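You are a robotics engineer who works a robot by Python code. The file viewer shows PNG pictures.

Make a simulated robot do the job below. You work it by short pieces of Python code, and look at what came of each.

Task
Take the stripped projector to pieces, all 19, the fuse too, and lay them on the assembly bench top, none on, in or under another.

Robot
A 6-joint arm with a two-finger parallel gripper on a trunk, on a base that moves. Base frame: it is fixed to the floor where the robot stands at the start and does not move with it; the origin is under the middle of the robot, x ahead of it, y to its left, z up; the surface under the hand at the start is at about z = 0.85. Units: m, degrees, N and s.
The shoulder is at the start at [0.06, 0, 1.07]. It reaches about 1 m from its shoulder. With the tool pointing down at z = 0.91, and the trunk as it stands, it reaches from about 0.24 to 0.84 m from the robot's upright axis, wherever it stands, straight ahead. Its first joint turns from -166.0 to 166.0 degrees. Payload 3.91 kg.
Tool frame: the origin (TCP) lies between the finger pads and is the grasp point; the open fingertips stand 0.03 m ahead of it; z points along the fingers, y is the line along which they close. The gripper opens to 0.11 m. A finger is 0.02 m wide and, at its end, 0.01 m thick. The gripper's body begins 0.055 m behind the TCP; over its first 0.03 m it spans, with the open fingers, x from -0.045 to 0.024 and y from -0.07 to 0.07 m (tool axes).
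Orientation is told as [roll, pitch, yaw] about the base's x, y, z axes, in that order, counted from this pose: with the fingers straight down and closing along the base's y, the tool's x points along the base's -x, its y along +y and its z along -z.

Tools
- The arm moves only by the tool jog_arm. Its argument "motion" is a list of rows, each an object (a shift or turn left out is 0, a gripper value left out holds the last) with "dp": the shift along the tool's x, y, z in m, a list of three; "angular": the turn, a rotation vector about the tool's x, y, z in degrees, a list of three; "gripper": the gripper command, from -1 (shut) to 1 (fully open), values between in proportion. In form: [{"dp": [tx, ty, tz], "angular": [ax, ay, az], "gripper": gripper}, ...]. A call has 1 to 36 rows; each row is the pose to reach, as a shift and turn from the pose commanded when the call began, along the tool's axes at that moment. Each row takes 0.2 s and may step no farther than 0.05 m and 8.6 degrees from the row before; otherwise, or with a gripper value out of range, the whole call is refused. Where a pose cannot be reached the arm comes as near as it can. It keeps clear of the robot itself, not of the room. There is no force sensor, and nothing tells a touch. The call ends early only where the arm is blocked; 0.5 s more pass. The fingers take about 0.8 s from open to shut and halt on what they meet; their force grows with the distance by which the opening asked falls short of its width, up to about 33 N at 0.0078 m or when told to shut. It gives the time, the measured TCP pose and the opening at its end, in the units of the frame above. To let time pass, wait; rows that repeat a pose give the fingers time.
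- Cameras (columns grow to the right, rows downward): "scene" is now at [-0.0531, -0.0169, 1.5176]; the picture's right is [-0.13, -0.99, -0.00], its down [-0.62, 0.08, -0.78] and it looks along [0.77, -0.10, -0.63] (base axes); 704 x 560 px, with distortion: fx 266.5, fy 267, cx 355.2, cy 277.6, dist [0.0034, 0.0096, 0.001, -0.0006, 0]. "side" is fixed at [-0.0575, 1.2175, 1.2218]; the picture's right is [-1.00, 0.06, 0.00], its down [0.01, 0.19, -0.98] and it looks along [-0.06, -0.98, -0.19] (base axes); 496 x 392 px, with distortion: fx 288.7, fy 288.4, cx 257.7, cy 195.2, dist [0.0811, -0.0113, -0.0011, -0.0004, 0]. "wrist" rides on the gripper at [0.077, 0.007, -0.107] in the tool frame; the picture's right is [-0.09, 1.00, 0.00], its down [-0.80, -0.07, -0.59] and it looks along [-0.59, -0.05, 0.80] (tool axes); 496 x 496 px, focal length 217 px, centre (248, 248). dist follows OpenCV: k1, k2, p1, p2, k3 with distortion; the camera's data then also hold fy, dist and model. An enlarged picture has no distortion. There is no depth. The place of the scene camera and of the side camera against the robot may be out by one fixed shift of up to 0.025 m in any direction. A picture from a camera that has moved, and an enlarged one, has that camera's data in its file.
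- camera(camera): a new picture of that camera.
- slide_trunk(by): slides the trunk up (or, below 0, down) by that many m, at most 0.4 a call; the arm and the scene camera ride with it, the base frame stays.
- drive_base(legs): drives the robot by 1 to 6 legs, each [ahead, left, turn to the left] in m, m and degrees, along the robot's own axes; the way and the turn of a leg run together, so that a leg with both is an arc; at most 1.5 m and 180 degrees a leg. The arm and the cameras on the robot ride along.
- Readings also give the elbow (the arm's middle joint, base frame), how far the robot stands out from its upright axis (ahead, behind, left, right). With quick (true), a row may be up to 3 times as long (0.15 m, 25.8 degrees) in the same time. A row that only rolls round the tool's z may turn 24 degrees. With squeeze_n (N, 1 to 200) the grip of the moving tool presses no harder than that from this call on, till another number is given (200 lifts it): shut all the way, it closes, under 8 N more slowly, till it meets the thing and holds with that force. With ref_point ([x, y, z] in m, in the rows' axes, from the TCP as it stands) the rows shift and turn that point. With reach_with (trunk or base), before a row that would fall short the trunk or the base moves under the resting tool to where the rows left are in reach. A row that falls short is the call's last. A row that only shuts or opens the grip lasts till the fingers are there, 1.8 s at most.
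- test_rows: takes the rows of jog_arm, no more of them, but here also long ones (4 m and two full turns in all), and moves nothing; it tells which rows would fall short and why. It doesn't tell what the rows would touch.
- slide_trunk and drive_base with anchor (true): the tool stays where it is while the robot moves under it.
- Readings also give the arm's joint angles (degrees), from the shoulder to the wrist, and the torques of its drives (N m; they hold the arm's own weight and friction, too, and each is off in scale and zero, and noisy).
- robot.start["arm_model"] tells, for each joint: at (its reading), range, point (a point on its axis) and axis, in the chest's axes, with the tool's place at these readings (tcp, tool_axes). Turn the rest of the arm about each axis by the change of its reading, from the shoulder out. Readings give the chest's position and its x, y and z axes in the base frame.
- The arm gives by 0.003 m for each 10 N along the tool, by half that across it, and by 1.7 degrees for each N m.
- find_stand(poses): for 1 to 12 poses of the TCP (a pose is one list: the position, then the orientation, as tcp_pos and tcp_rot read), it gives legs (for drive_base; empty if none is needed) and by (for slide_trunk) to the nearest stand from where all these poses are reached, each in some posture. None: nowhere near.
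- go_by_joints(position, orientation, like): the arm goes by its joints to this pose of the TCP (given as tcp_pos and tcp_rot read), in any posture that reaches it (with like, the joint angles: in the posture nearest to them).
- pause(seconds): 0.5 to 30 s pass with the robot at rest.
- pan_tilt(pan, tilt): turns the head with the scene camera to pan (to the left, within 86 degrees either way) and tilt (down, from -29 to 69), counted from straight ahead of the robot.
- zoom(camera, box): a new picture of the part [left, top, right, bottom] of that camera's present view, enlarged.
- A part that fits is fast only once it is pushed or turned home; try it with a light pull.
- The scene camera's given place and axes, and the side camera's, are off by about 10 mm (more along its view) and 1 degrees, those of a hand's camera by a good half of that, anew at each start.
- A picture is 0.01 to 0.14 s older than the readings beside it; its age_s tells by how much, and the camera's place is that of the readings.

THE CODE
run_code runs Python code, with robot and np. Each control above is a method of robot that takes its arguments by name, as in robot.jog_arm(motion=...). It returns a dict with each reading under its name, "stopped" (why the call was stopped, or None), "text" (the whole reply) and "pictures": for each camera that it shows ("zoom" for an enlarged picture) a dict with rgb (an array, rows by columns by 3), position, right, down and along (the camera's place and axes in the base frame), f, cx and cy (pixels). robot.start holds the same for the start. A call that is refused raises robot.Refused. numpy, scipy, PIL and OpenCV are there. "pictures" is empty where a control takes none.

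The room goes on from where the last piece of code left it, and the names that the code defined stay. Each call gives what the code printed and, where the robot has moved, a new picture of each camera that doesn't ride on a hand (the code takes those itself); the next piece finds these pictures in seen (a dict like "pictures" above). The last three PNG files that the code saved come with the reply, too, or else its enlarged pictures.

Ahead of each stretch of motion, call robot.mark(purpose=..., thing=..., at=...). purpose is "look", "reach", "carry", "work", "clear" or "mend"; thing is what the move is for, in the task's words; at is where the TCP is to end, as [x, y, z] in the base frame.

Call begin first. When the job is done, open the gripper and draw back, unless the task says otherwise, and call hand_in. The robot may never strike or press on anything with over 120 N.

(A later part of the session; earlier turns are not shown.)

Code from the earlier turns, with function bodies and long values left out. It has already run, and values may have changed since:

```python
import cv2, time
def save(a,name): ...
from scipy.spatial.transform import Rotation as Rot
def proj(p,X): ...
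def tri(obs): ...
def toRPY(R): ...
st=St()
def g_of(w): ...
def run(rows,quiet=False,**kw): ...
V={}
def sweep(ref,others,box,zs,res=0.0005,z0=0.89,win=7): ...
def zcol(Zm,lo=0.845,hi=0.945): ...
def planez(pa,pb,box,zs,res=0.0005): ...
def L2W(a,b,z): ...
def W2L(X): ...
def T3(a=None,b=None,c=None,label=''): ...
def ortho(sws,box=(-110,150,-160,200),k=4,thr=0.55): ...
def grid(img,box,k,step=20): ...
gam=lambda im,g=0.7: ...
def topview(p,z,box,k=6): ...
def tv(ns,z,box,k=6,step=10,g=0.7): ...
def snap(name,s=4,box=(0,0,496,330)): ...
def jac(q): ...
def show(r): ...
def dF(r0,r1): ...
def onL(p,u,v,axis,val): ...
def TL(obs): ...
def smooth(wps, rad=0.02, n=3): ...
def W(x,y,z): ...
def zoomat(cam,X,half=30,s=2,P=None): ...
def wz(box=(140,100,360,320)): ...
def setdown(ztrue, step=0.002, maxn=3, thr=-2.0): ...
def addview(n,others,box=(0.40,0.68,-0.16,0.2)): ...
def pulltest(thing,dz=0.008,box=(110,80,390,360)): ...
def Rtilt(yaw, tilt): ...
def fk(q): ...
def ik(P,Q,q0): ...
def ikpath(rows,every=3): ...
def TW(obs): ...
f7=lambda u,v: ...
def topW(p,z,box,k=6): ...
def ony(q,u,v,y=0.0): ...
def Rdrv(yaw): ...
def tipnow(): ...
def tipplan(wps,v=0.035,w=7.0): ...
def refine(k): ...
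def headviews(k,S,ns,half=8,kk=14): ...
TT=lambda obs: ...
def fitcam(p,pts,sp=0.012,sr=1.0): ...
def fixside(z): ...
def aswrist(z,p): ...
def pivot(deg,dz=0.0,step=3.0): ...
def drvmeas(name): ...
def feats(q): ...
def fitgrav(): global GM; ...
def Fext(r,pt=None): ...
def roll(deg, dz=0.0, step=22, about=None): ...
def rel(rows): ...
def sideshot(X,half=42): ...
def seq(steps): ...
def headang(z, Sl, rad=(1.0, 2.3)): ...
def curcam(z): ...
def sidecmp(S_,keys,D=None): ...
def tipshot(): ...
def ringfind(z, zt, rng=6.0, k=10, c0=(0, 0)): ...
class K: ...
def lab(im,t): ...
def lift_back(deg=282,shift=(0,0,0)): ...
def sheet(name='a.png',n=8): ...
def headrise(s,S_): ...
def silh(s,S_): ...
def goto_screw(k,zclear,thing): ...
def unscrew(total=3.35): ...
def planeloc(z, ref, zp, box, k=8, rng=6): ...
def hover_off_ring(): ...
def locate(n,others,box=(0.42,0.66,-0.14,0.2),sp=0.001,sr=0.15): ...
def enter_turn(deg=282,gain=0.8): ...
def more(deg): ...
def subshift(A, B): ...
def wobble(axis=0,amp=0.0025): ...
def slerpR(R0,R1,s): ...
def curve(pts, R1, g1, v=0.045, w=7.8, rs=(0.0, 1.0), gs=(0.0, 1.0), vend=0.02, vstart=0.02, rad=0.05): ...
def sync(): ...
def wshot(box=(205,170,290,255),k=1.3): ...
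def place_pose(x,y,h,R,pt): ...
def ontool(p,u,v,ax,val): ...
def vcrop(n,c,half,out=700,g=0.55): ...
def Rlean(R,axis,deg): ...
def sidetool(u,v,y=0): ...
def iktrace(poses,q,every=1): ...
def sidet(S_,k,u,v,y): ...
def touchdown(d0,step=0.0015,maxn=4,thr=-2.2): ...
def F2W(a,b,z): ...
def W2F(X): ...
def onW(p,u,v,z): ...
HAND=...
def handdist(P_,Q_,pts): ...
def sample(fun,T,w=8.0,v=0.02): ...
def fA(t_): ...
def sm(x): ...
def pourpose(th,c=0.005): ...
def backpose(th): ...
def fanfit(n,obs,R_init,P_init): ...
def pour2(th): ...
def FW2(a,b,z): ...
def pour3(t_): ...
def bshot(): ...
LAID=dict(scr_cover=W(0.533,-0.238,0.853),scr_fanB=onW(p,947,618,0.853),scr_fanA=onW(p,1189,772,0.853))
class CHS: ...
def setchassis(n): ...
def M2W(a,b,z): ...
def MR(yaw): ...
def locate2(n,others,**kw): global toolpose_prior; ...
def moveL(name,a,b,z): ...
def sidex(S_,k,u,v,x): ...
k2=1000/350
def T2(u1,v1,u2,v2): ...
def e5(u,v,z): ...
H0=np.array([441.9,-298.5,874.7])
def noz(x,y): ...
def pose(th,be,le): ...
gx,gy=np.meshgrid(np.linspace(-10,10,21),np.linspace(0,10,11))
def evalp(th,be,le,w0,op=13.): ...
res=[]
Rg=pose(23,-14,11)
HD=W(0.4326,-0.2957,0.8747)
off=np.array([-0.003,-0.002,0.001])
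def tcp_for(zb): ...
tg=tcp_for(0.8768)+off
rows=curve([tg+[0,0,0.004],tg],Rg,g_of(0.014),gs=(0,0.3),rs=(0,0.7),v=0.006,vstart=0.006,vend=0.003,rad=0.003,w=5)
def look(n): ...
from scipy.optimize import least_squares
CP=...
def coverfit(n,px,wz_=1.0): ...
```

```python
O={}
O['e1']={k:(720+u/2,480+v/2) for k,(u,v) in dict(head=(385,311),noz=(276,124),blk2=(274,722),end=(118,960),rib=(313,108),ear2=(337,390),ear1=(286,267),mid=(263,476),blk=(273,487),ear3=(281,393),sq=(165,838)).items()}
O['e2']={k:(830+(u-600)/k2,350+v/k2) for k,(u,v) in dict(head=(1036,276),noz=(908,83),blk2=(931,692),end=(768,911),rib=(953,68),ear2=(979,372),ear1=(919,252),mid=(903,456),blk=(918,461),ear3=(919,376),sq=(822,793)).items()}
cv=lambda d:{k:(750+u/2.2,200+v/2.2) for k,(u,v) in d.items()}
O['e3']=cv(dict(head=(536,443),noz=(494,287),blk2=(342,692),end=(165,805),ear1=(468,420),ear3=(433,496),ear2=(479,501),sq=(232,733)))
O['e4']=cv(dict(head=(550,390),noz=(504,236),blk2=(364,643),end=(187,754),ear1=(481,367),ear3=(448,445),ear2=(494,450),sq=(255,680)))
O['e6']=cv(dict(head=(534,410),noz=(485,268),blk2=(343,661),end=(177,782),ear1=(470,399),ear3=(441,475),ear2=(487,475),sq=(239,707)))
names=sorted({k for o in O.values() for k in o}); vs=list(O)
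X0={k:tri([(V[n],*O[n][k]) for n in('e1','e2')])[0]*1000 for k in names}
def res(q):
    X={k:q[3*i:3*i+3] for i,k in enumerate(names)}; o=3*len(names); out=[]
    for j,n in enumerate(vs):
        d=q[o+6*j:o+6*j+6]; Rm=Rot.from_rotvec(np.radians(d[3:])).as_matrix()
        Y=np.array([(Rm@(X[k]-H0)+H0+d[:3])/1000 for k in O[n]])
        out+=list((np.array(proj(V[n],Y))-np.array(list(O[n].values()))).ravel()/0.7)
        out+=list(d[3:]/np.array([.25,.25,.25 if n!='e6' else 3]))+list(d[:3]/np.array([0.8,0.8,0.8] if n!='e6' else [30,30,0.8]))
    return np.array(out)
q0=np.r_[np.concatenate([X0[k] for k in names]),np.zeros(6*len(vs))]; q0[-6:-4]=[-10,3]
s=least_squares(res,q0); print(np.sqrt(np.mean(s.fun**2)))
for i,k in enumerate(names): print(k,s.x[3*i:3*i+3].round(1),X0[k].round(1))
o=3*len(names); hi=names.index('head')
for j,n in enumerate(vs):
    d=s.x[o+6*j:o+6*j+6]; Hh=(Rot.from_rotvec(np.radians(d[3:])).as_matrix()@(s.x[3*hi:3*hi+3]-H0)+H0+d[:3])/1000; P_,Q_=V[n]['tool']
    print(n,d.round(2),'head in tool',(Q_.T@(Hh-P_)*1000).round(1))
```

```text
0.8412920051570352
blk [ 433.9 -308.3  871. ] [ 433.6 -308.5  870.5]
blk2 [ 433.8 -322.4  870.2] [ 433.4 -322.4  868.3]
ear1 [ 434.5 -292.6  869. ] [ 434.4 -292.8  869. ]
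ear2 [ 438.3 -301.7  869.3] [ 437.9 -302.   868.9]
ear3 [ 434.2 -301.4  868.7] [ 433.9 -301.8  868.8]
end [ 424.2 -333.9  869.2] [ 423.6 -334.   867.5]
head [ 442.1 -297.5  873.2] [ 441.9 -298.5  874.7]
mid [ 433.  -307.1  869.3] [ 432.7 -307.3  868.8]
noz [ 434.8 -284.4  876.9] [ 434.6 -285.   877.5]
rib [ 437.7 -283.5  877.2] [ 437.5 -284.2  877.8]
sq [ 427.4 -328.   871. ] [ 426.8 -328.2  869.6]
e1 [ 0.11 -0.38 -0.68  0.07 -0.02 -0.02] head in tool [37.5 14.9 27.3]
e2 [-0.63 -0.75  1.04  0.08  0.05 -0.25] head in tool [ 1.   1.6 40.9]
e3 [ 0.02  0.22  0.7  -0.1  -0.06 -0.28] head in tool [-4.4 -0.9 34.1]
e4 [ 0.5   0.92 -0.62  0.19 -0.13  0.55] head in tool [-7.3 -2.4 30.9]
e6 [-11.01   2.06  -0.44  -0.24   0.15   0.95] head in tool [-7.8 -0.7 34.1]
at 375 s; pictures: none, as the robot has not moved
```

```python
def wtop(p,z,box,k):
    x0,x1,y0,y1=box; xs=np.arange(x0,x1,1/k); ys=np.arange(y1,y0,-1/k); XX,YY=np.meshgrid(xs,ys)
    uv=np.array(proj(p,np.stack([XX.ravel(),YY.ravel(),np.full(XX.size,z)],1)/1000)).astype(np.float32)
    im=gam(cv2.remap(p['rgb'],uv[:,0].reshape(XX.shape),uv[:,1].reshape(XX.shape),cv2.INTER_CUBIC)).copy()
    for x in range(int(np.ceil(x0/10)*10),int(x1),10):
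        u=int((x-x0)*k); cv2.line(im,(u,0),(u,8),(255,0,0),1); cv2.putText(im,str(x),(u-12,20),0,0.35,(255,0,0),1)
        for y in range(int(np.ceil(y0/10)*10),int(y1),10): cv2.circle(im,(u,int((y1-y)*k)),1,(255,255,0),-1)
    for y in range(int(np.ceil(y0/10)*10),int(y1),10): cv2.putText(im,str(y),(0,int((y1-y)*k)+4),0,0.35,(255,0,0),1)
    return im
save(np.hstack([wtop(V['e1'],877.3,(405,510,-345,-185),6),wtop(V['e5'],877.3,(395,500,-343,-183),6)]),'a.png')
print(HAND)
print([(M2W(a_,-127,903)*1000).round() for a_ in(-70,-40,0,60,130)])
save(np.hstack([V['e6']['side'],sideshot(W(0.46,-0.16,0.88),22)['rgb']]),'b.png')
```

```text
[((-24, 24), (-70, 70), (-115, -55)), ((-45, -24), (-30, 30), (-95, -57)), ((-38, 38), (-38, 38), (-160, -115)), ((-45, 45), (-52, 52), (-250, -160)), ((72, 102), (-8, 22), (-140, -100))]
[array([ 452., -135.,  903.]), array([ 482., -129.,  903.]), array([ 521., -122.,  903.]), array([ 580., -111.,  903.]), array([649., -97., 903.])]
at 375 s; pictures: a.png, b.png
```

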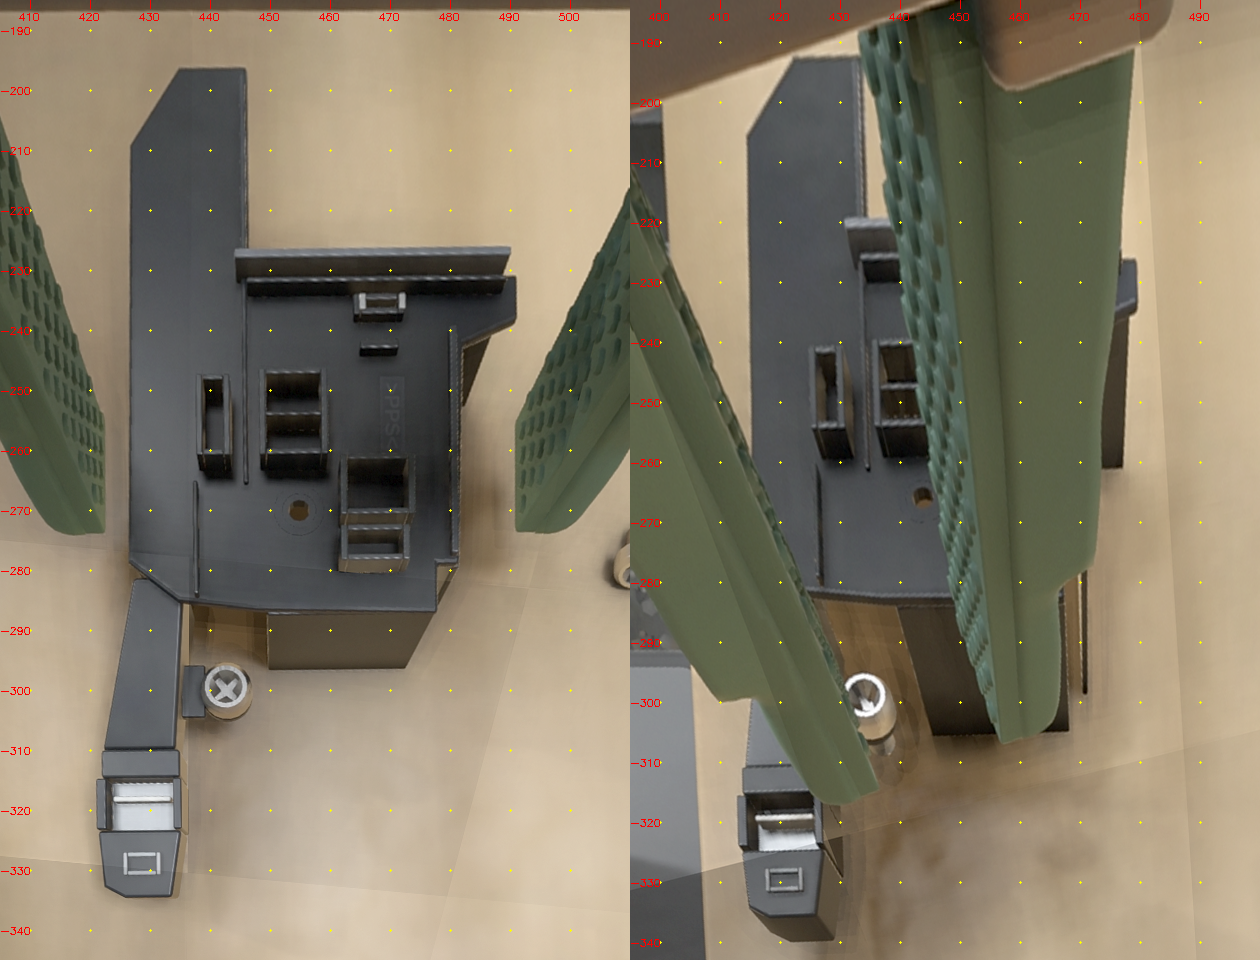

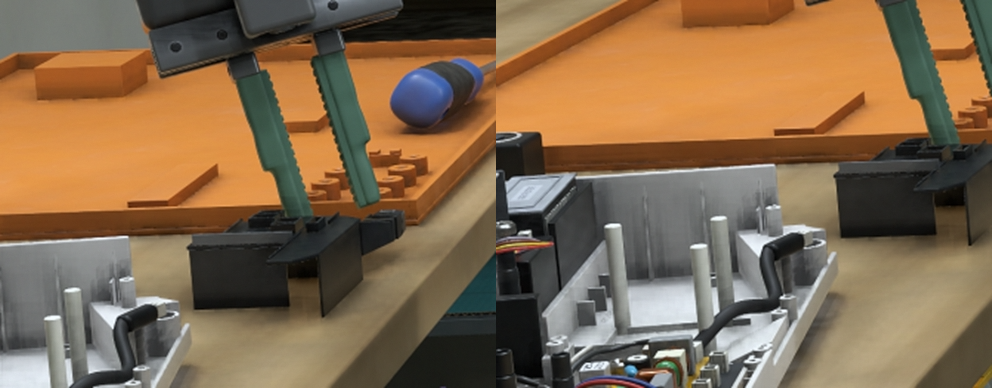

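```python
G0=W(0.447,-0.231,0.876); GT=np.array([0,0,0.020])
Rg=Rtilt(91,43); Pg=G0-Rg@GT; print(Pg)
obst=[M2W(a_,-127,z_) for a_,z_ in[(-70,895),(-60,900),(-50,903),(-40,903),(-20,903),(0,903)]]+[M2W(-47,-41.6,904),M2W(-8.9,-41.5,904),M2W(20,-118,908)]
print(handdist(Pg,Rg,obst))
off=np.array([-0.0025,-0.0015,0.001])
rows=curve([st.p+[0,0,0.022],W(0.447,-0.245,0.928)+off,Pg+off+[0,-0.004,0.012]],Rg,g_of(0.082),rs=(0.1,0.9),gs=(0.15,0.6),v=0.03,vstart=0.012,vend=0.008,rad=0.02)
print(len(rows),[handdist(r_[0],r_[1],obst)[0] for r_ in rows])
# end poses
N0=W(0.440,-0.225,0.851)
def turnpose(phi,t,h=0.0):
    # cover turned by phi (nozzle down), its nozzle end at N0 (+h); hand tilt t
    Rc_=Rot.from_euler('x',phi,degrees=True).as_matrix()
    G=N0+[0,0,h]+Rc_@np.array([0.031,0.100,0.006]); Q=Rtilt(90,t); return G-Q@GT,Q
for phi,t in[(60,-17),(90,-47),(115,-72),(135,-63),(150,-55),(169,-45)]:
    P_,Q_=turnpose(phi,t); print(phi,t,P_.round(3),'cam z',round((P_+Q_@[0.102,0,-0.1])[2],3))
tr=[(Pg,Rg,0)]+[(*turnpose(phi,t),0) for phi,t in[(60,-17),(90,-47),(115,-72),(135,-63),(150,-55),(169,-45)]]
print(robot.test_rows(motion=rel(tr))['text'])
```

```text
[ 0.4468 -0.2174  0.8906]
(9, 1)
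10 [150, 142, 126, 111, 97, 82, 66, 50, 34, 22]
60 -17 [ 0.471 -0.186  0.96 ] cam z 1.026
90 -47 [ 0.471 -0.246  0.965] cam z 0.958
115 -72 [ 0.471 -0.292  0.945] cam z 0.879
135 -63 [ 0.471 -0.318  0.927] cam z 0.881
150 -55 [ 0.471 -0.331  0.907] cam z 0.881
169 -45 [ 0.471 -0.338  0.878] cam z 0.877
every row is in reach
at 375 s; pictures: scene, side
```

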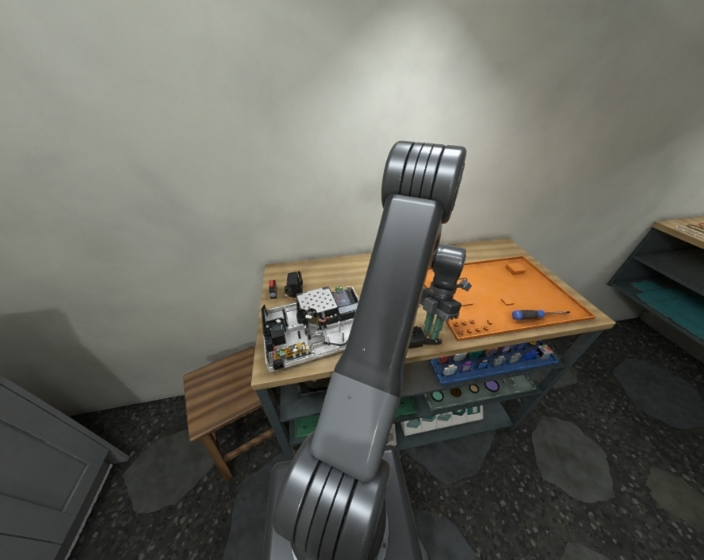

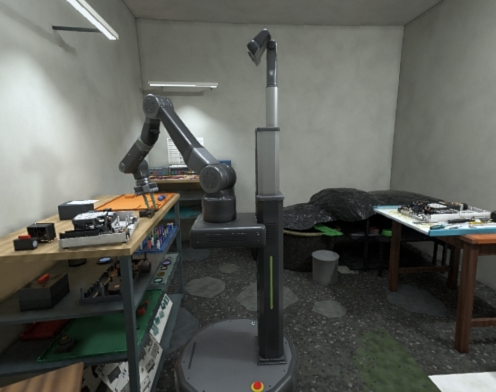

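```python
q=ikpath(rows,2)
poses=[(Pg,Rg)]+[turnpose(phi,43-phi) for phi in (20,40,60,75,90,105,115)]+[turnpose(phi,t) for phi,t in[(135,-63),(150,-55),(169,-45)]]
q=iktrace(poses,q)
print([j['range'] for j in robot.start['arm_model']['joints']] if isinstance(robot.start['arm_model'],dict) and 'joints' in robot.start['arm_model'] else robot.start['arm_model'])
```

```text
0 [ 0.44  -0.308  0.919] [  31.   50.    0.   80.   -1.   66. -141.]
2 [ 0.441 -0.29   0.927] [  26.   45.    0.   91.  -11.   51. -125.]
4 [ 0.443 -0.269  0.928] [ 20.  42.   0. 102. -29.  39. -98.]
6 [ 0.444 -0.248  0.925] [ 16.  42.   0. 112. -60.  34. -59.]
8 [ 0.444 -0.231  0.912] [ 13.  46.   0. 117. -85.  41. -25.]
9 [ 0.444 -0.223  0.904] [ 12.  47.   0. 118. -86.  42. -22.]
[ 0.447 -0.217  0.891] [ 0. 43. 91.] [ 11.  49.   0. 117. -87.  42. -20.] 0.0
[ 0.471 -0.125  0.909] [ 0. 23. 90.] [ -0.  42.   0. 111. -43.  35. -52.] 0.0
[ 0.471 -0.151  0.94 ] [ 0.  3. 90.] [ 10.  37.   0. 100.  -4.  42. -97.] 0.0
[ 0.471 -0.186  0.96 ] [  0. -17.  90.] [  24.   40.    0.   89.   18.   60. -124.] 0.0
[ 0.471 -0.216  0.966] [  0. -32.  90.] [  32.   45.    0.   79.   28.   76. -134.] 0.0
[ 0.471 -0.246  0.965] [  0. -47.  90.] [  39.   53.    0.   70.   35.   91. -139.] 0.0
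[ 0.471 -0.274  0.955] [ -0. -62.  90.] [  43.   61.    0.   60.   42.  106. -140.] 0.0
[ 0.471 -0.292  0.945] [ -0. -72.  90.] [  46.   68.    0.   54.   47.  115. -139.] 0.0
[ 0.471 -0.318  0.927] [  0. -63.  90.] [  46.   68.    0.   52.   41.  110. -140.] 0.0
[ 0.471 -0.331  0.907] [  0. -55.  90.] [  46.   67.    0.   53.   36.  103. -142.] 0.0
[ 0.471 -0.338  0.878] [  0. -45.  90.] [  45.   66.    0.   56.   30.   92. -143.] 0.0
{'at': [38.45, 23.83, 0.0, 88.09, 0.0, 68.07, -38.45], 'range': [[-164.0, 164.0], [-84.0, 118.0], [0.0, 0.0], [2.0, 152.0], [-164.0, 164.0], [-115.0, 115.0], [-172.0, 172.0]], 'point': [[0.0595, 0.0008, -0.1799], [0.0595, 0.001, 0.0001], [0.1002, -0.0313, 0.1182], [0.1595, -0.0782, 0.4138], [0.2286, -0.1331, 0.3245], [0.366, -0.3254, 0.2334], [0.3661, -0.3255, 0.1634]], 'axis': [[0.0005, -0.0009, -1.0], [0.6218, 0.7832, -0.0004], [0.0, 0.0, 0.0], [0.6218, 0.7832, -0.0004], [0.7267, -0.5772, -0.3725], [0.6218, 0.7832, -0.0005], [0.0005, -0.001, -1.0]], 'slides': [False, False, False, False, False, False, False], 'tcp': [0.3661, -0.3256, 0.0284], 'tool_axes': [[-1.0, -0.0001, -0.0005], [-0.0001, 1.0, -0.001], [0.0005, -0.001, -1.0]]}
at 375 s; pictures: none, as the robot has not moved
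```

```python
robot.mark(purpose='mend',thing='lamp duct cover',at=[float(x) for x in Pg])
r=run(rows,squeeze_n=200)
p=snap('f0'); P_,Q_=p['tool']
im=gam(p['rgb']).copy()
for X,c in [(G0,(255,0,0)),(W(.4147,-.231,.8773),(255,0,0)),(W(.479,-.231,.8773),(255,0,0)),(W(.431,-.2955,.8732),(255,0,0)),(P_+Q_@GT,(0,255,0))]:
    u,v=proj(p,[X])[0]; cv2.circle(im,(int(u),int(v)),4,c,-1)
save(im[0:1100,450:1550],'b.png'); save(sideshot(W(0.46,-0.2,0.9),35)['rgb'],'a.png')
```

```text
t 377.8 L [ -88.9 -210.9  903. ] pos [0.446, -0.2224, 0.903] rot [0.3, 43.0, 91.3] w 0.0824 stop None 
  err mm [ 1.7  0.5 -0.6] J [11.2, 47.5, 0.0, 117.3, -85.3, 42.1, -22.9] T [0.2, -19.27, 0.21, -1.66, -0.25, 0.54, 0.05]
at 378 s; pictures: scene, side, b.png, a.png
```

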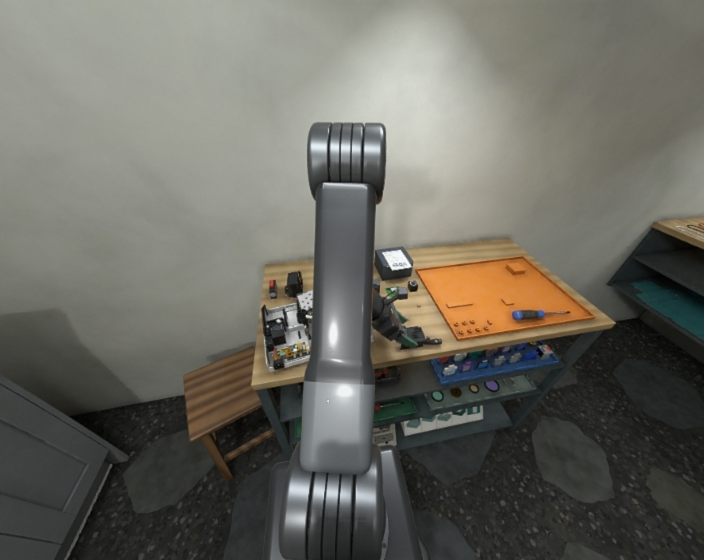

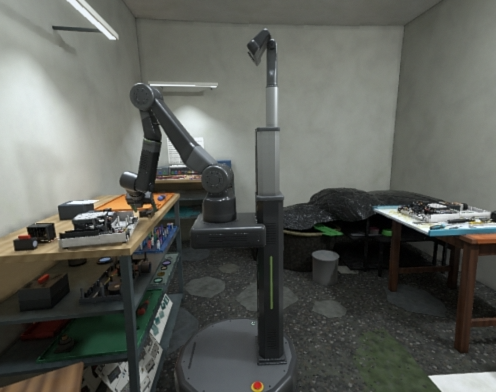

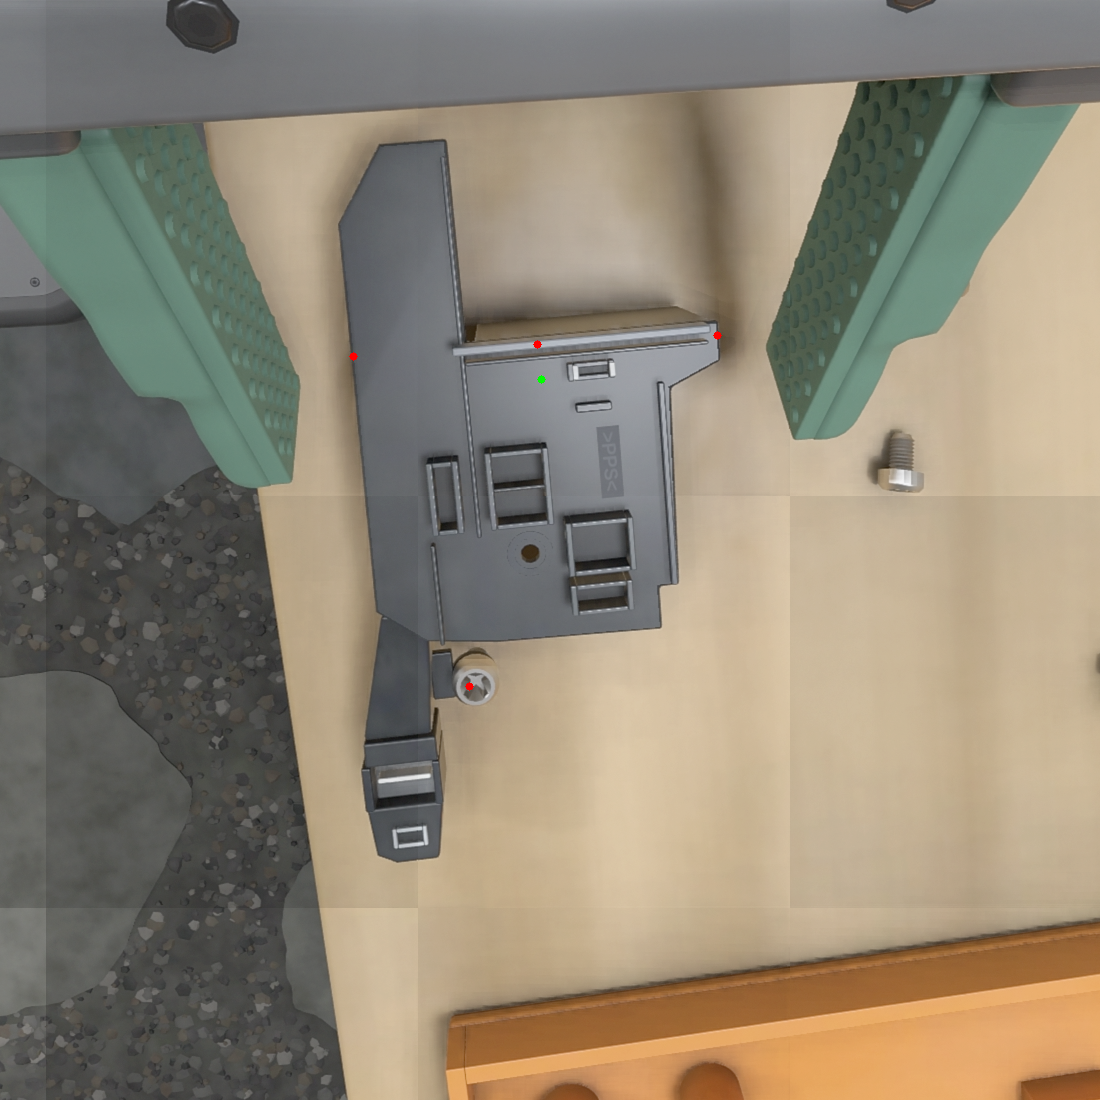

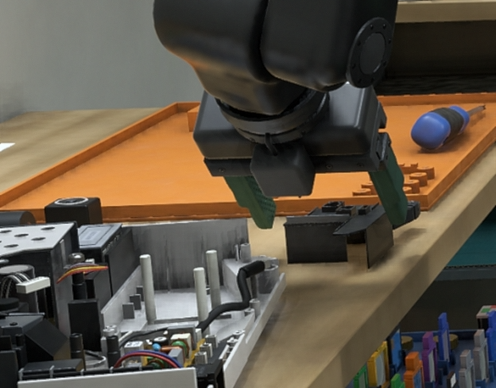

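```python
d=Pg-P_; print(d); r0=st.last
rows=[(st.p+d*[1,0.4,0.5],st.R,g_of(0.076)),(st.p+d,st.R,g_of(0.071))]
r=run(rows); print(dF(r0,r))
r=run([(st.p,st.R,-1.0)],squeeze_n=16); print(dF(r0,r))
p=snap('f1'); P_,Q_=p['tool']
im=gam(p['rgb']).copy()
for X,c in [(G0,(255,0,0)),(W(.4147,-.231,.8773),(255,0,0)),(W(.479,-.231,.8773),(255,0,0)),(W(.431,-.2955,.8732),(255,0,0)),(P_+Q_@GT,(0,255,0))]:
    u,v=proj(p,[X])[0]; cv2.circle(im,(int(u),int(v)),4,c,-1)
save(im[0:1100,450:1550],'b.png'); save(sideshot(W(0.46,-0.2,0.9),35)['rgb'],'a.png')
```

```text
[ 0.0003  0.0041 -0.0127]
t 378.7 L [ -88.6 -206.6  890. ] pos [0.4456, -0.2181, 0.89] rot [-0.2, 42.9, 91.0] w 0.0715 stop None 
  err mm [ 1.   0.7 -1. ] J [11.2, 49.4, 0.0, 117.6, -88.3, 41.8, -18.9] T [0.71, -18.56, 0.95, -1.41, -0.21, 0.64, 0.05]
[-0.2 -1.3 -1. ]
t 379.7 L [ -88.8 -207.6  891.4] pos [0.4455, -0.2191, 0.8914] rot [0.1, 42.8, 91.1] w 0.0635 stop None 
  err mm [ 0.9 -0.3  0.4] J [11.2, 49.3, 0.0, 117.5, -87.8, 41.8, -19.5] T [1.07, -19.34, 0.83, -2.17, -0.22, 0.72, 0.1]
[ 0.7 -2.4 -0.7]
at 380 s; pictures: scene, side, b.png, a.png
```

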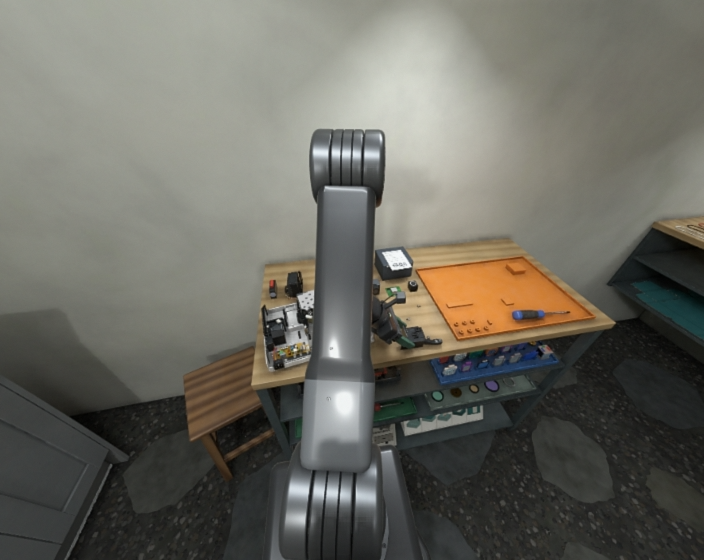

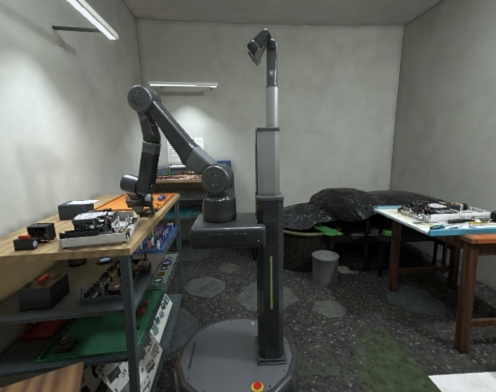

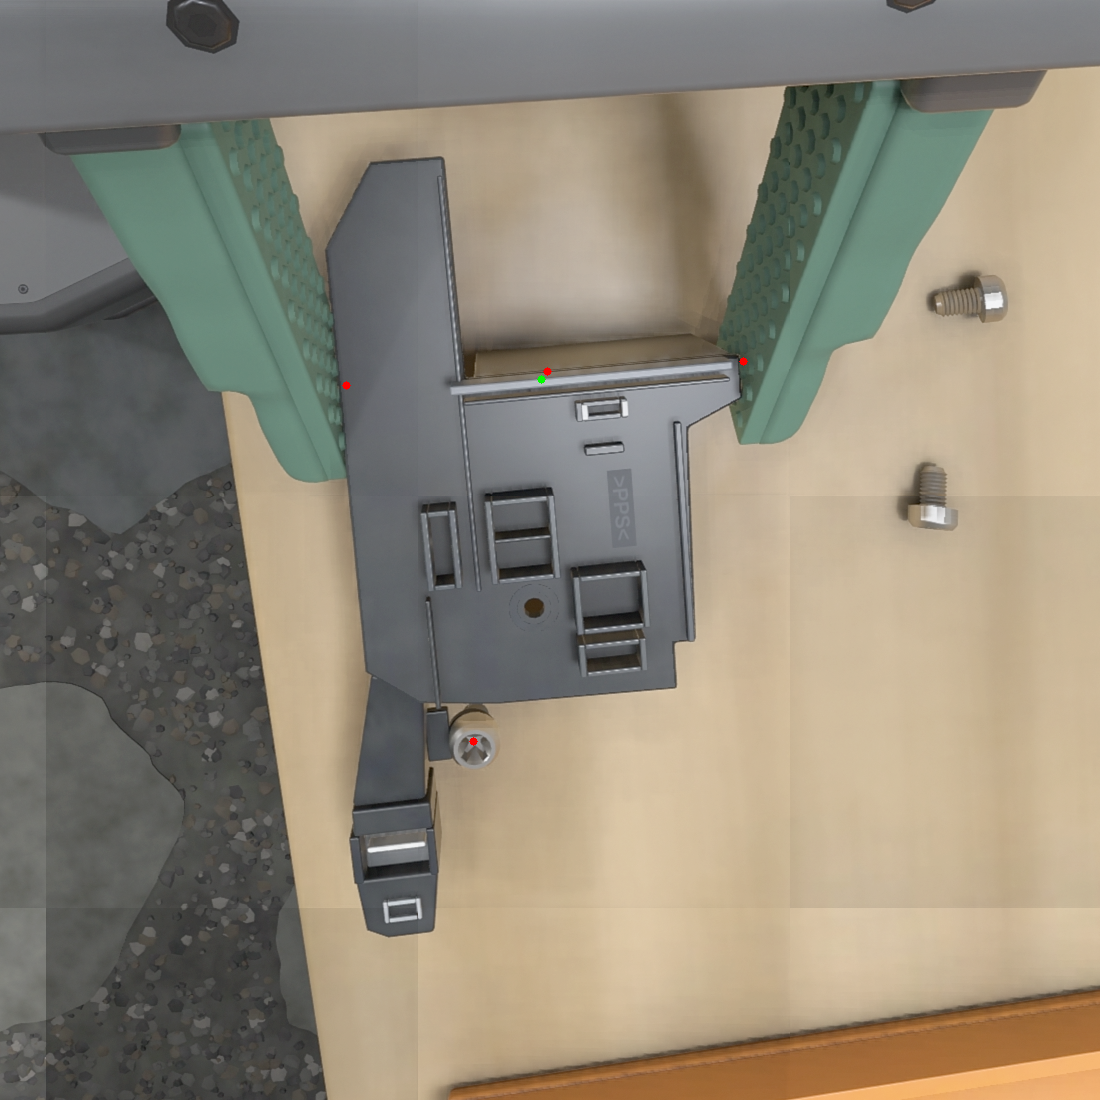

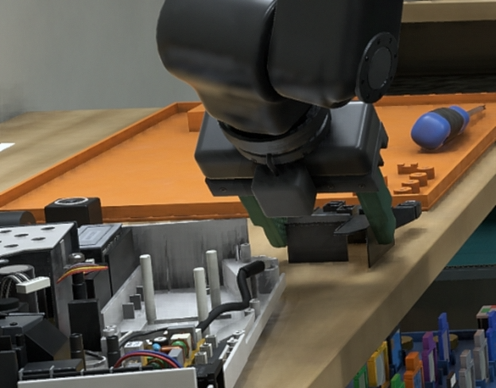

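```python
offc=st.p-P_; print(offc)
Gs=st.p+st.R@GT; print(Gs)
def f(t):
    # t 0..1
    u=np.clip((t-0.06)/0.94,0,1); phi=111*u; s_,c_=np.sin(np.radians(phi)),np.cos(np.radians(phi))
    low=max(54*s_+27*c_,100*s_+18*c_,100*s_+6*c_)
    clear=np.interp(t,[0,0.06,0.3,0.7,0.9,1],[0,10,16,12,6,5])
    sm=u*u*(3-2*u)
    G=np.array([Gs[0]+(0.470-Gs[0])*sm,Gs[1]+(-0.268-Gs[1])*u,Gs[2]+(low-27+clear)/1000])
    Q=Rtilt(91-u,43-phi); return G-Q@GT,Q,-1.0
rows=sample(f,1.0,w=7.0,v=0.018); print(len(rows),[handdist(r_[0],r_[1],obst)[0] for r_ in rows]); print(rows[-1][0])
robot.mark(purpose='mend',thing='duct screw',at=[float(x) for x in rows[-1][0]])
r=run(rows)
p=snap('f2'); P_,Q_=p['tool']
save(gam(p['rgb'])[0:1100,450:1550],'b.png'); save(sideshot(W(0.46,-0.28,0.9),35)['rgb'],'a.png')
```

```text
[-0.0011 -0.      0.0007]
[ 0.4448 -0.2324  0.8763]
17 [24, 41, 62, 84, 105, 123, 139, 154, 168, 180, 190, 199, 205, 209, 213, 216, 217]
[ 0.47   -0.2865  0.953 ]
t 383.6 L [ -72.4 -278.1  951.4] pos [0.473, -0.2861, 0.9514] rot [-0.1, -68.2, 90.2] w 0.0633 stop None 
  err mm [ 3.   0.4 -1.6] J [44.7, 64.8, 0.0, 56.3, 44.9, 111.6, -139.5] T [0.02, -27.32, 0.19, -5.27, -0.1, 0.7, 0.01]
at 384 s; pictures: scene, side, b.png, a.png
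```

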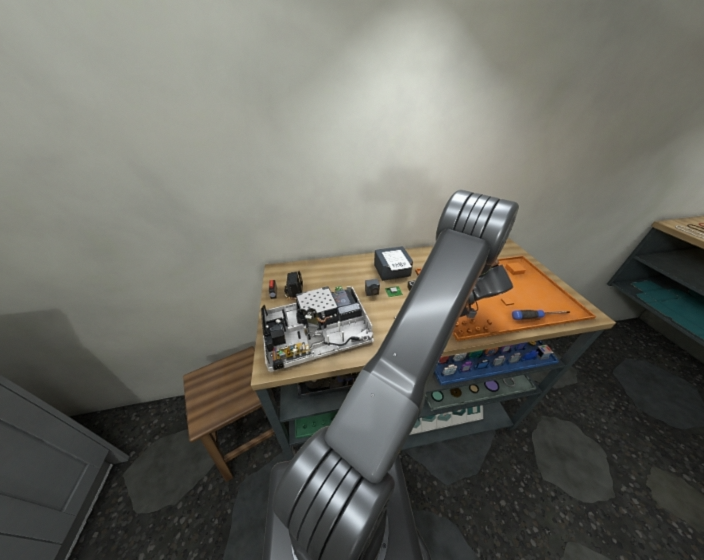

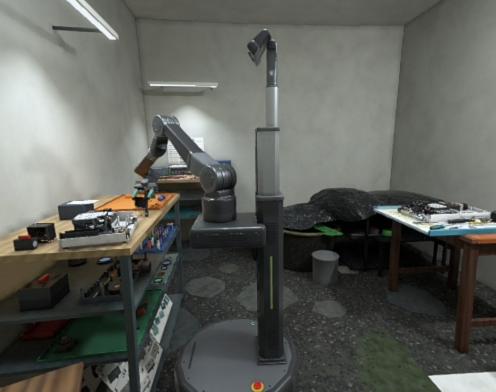

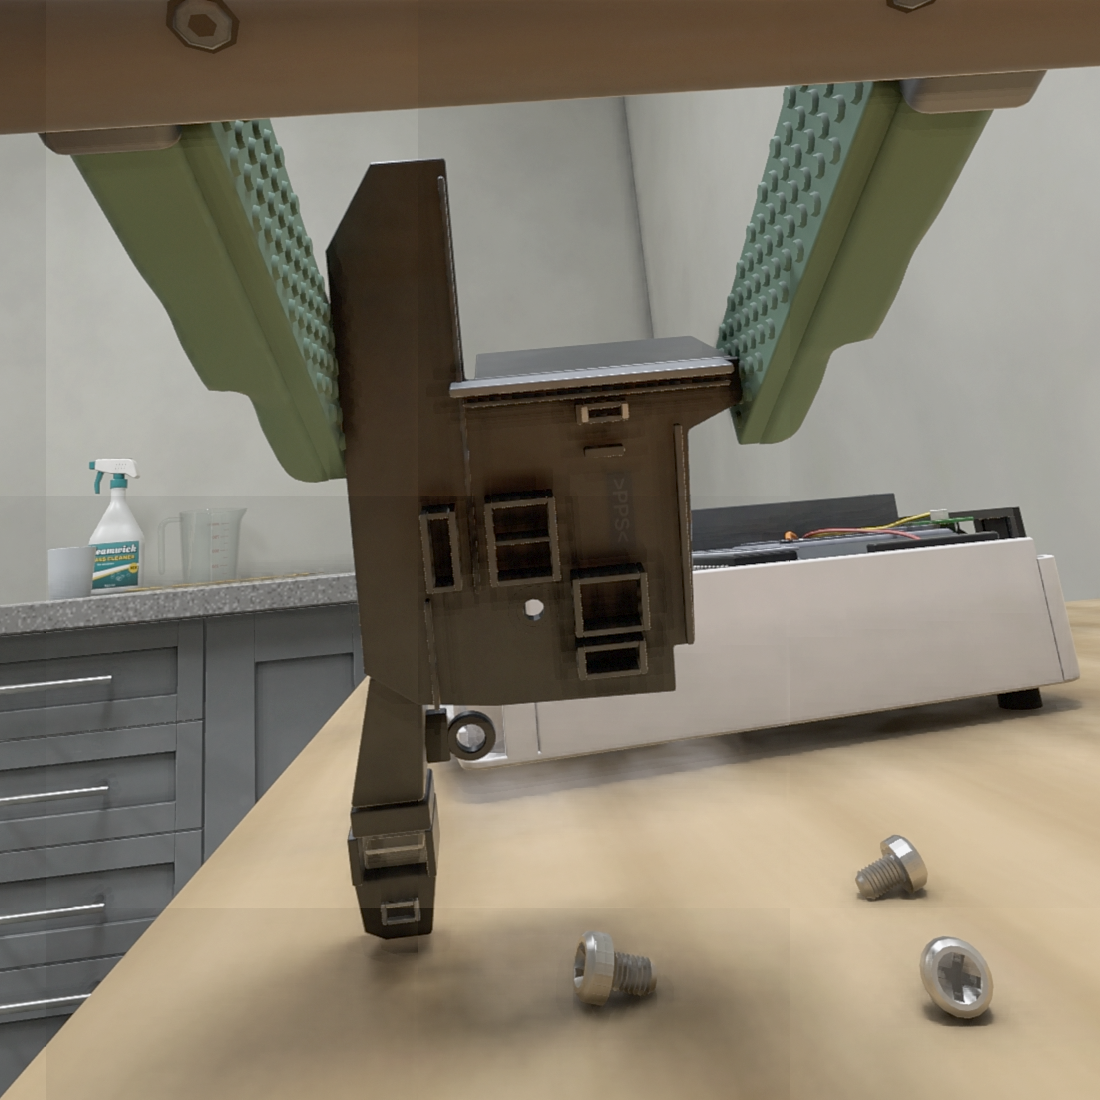

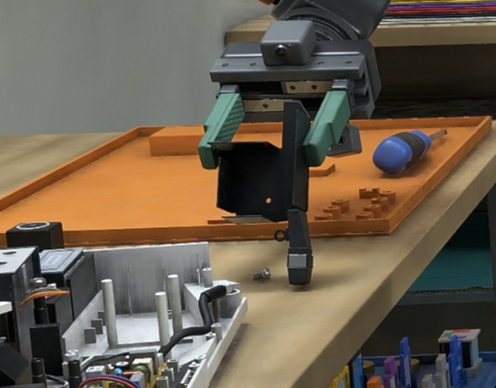

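```python
p=V['f2']
sd=sideshot(W(0.46,-0.28,0.9),35)
print('duct screw',onW(p,450+600,968,0.853),onW(p,450+650,975,0.851), tri([(p,450+600,968),(sd,264,274)]))
print('fanB',onW(p,450+957,978,0.853),'cover scr',onW(p,450+900,866,0.853))
print(tri([(p,450+390,938),(sd,300,289)]))
sc=zoomat('scene',W(0.52,0.03,0.9),75,2); save(gam(sc['rgb']),'a.png')
```

```text
duct screw [ 0.474  -0.2497  0.853 ] [ 0.4818 -0.249   0.851 ] (array([ 0.4738, -0.2481,  0.8522]), [0.0003, 0.0003])
fanB [ 0.5237 -0.2651  0.853 ] cover scr [ 0.5342 -0.2224  0.853 ]
(array([ 0.4371, -0.2152,  0.8482]), [0.0008, 0.0008])
at 384 s; pictures: a.png
```

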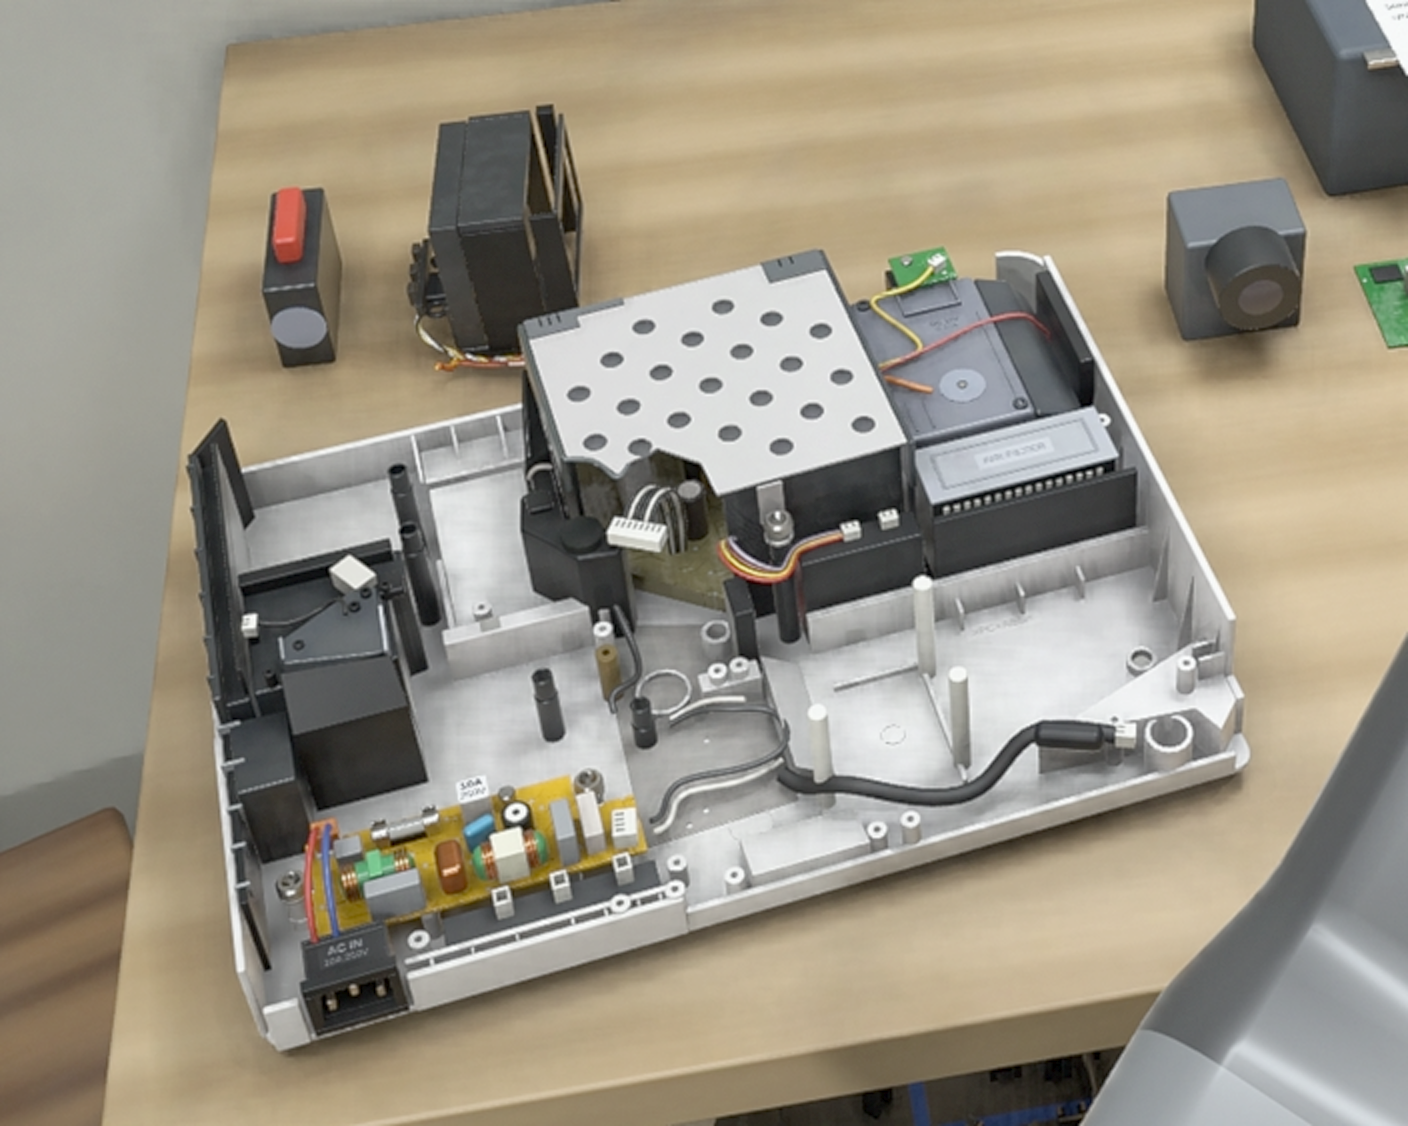

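```python
print('tray rim',onW(V['f0'],450+452,1016,0.860),onW(V['f0'],450+900,955,0.860))
LAID['scr_duct']=W(0.476,-0.249,0.853); LAID['scr_cover']=W(0.532,-0.222,0.853)
Gs2=st.p+st.R@GT; Ge=W(0.4435,-0.2695,Gs[2]+0.005)
def f(t):
    u=np.clip(t/0.93,0,1); phi=111*(1-u); s_,c_=np.sin(np.radians(phi)),np.cos(np.radians(phi))
    low=max(54*s_+27*c_,100*s_+18*c_,100*s_+6*c_)
    clear=np.interp(t,[0,0.15,0.4,0.8,0.93,1],[5,12,19,19,14,5])
    sm=u*u*(3-2*u)
    G=np.array([Gs2[0]+(Ge[0]-Gs2[0])*sm,Gs2[1]+(Ge[1]-Gs2[1])*u,Gs[2]+(low-27+clear)/1000])
    Q=Rtilt(90+u,43-phi); return G-Q@GT,Q,-1.0
rows=sample(f,1.0,w=7.5,v=0.018); print(len(rows),rows[-1][0])
robot.mark(purpose='carry',thing='lamp duct cover',at=[float(x) for x in rows[-1][0]-[0,0,0.005]])
r=run(rows)
p=snap('f3'); P_,Q_=p['tool']
save(gam(p['rgb'])[0:1100,450:1550],'b.png'); save(sideshot(W(0.46,-0.28,0.88),30)['rgb'],'a.png')
```

```text
tray rim [ 0.422  -0.3765  0.86  ] [ 0.5202 -0.3725  0.86  ]
16 [ 0.4433 -0.2559  0.896 ]
t 387.5 L [ -95.5 -243.6  894.2] pos [0.4447, -0.2557, 0.8942] rot [-0.3, 42.6, 91.2] w 0.0633 stop None 
  err mm [ 1.4  0.2 -1.8] J [17.2, 48.9, 0.0, 116.4, -92.3, 40.0, -21.6] T [1.52, -19.55, 0.33, -1.73, -0.21, 0.64, 0.07]
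at 387 s; pictures: scene, side, b.png, a.png
```

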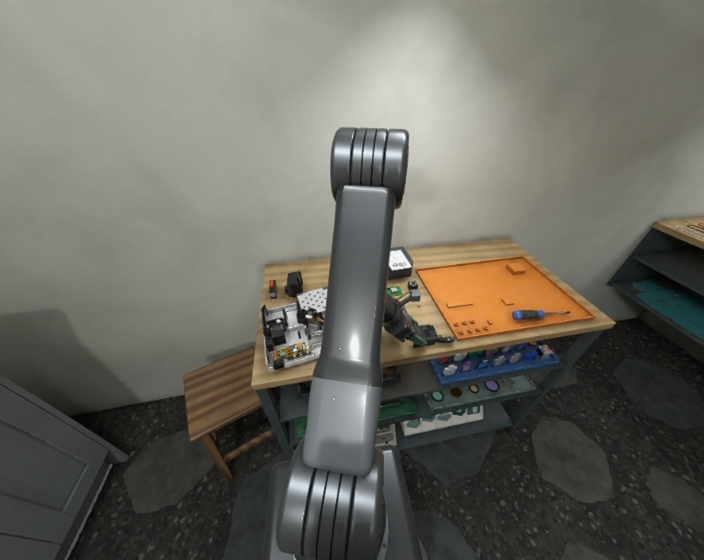

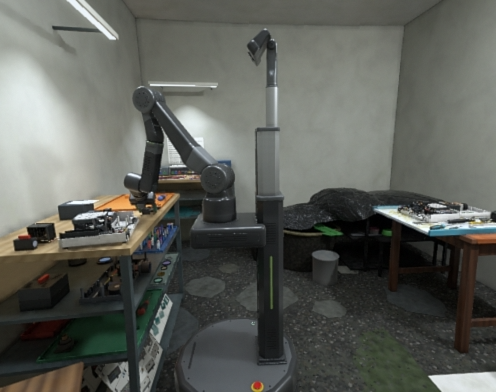

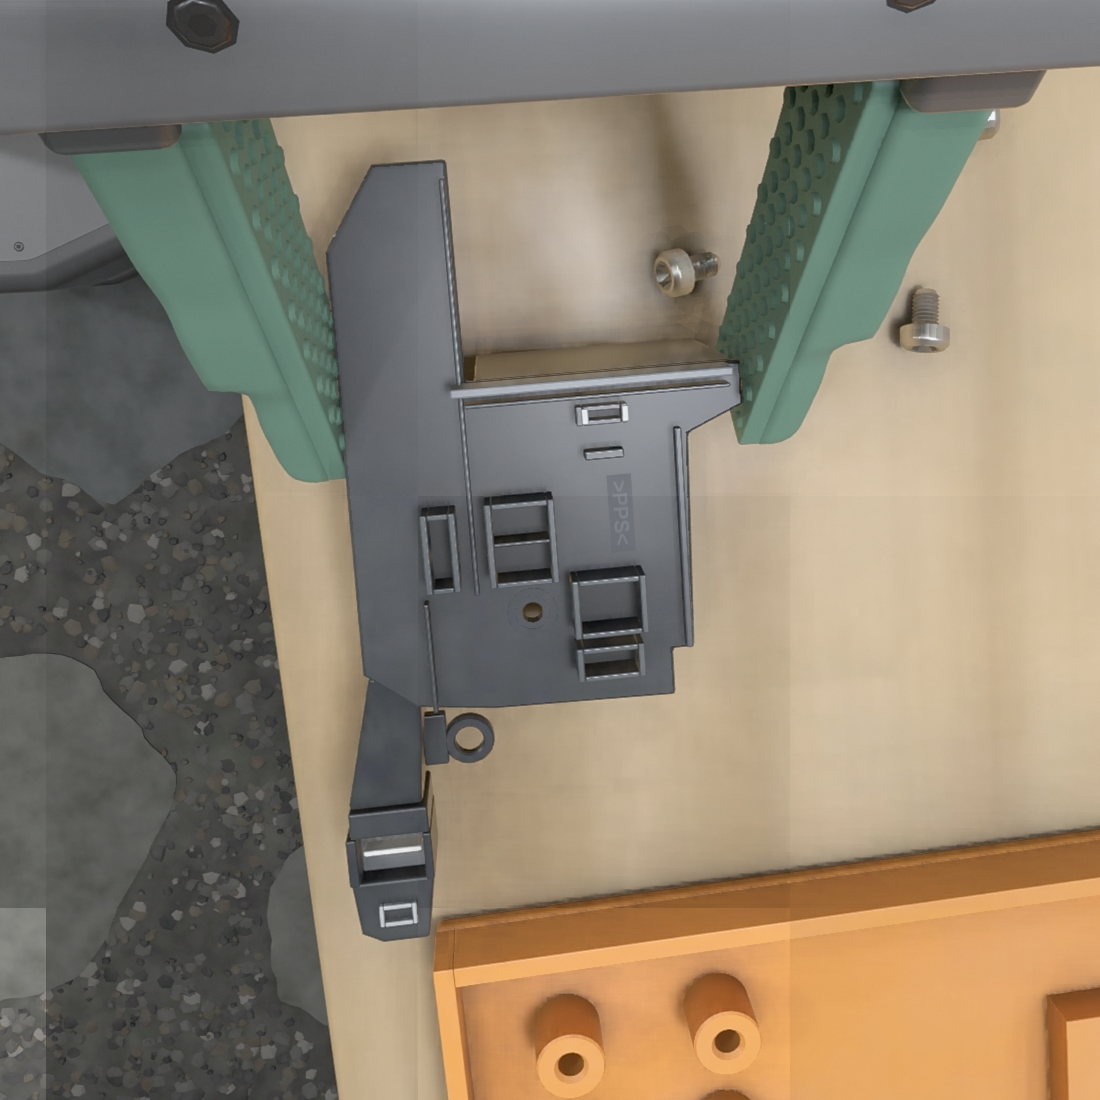

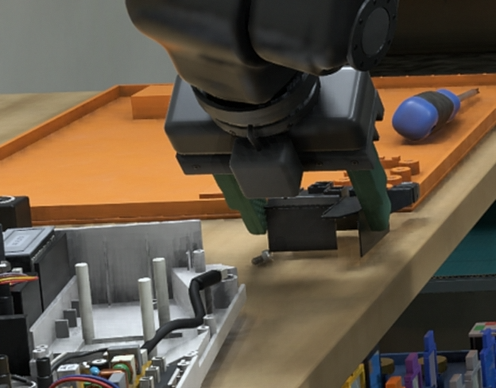

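```python
print('bench edge',onW(p,450+275,620,0.849),onW(p,450+325,1000,0.849))
r0=st.last
r=run([(st.p+[-0.003,0.001,-0.001],st.R,-1.0),(st.p+[-0.004,0.0015,-0.0042],st.R,-1.0)]); F=dF(r0,r); print(F)
save(sideshot(W(0.46,-0.28,0.88),22)['rgb'],'a.png')
```

```text
bench edge [ 0.3909 -0.3192  0.849 ] [ 0.3949 -0.4036  0.849 ]
t 388.3 L [ -96.7 -240.3  890.5] pos [0.443, -0.2527, 0.8905] rot [-0.2, 42.6, 91.3] w 0.0633 stop None 
  err mm [ 3.7  1.7 -1.3] J [17.4, 49.2, 0.0, 117.2, -93.7, 39.9, -20.0] T [0.1, -18.55, 0.51, -1.77, -0.35, 0.75, 0.16]
[0.2 0.7 0.5]
at 388 s; pictures: scene, side, a.png
```

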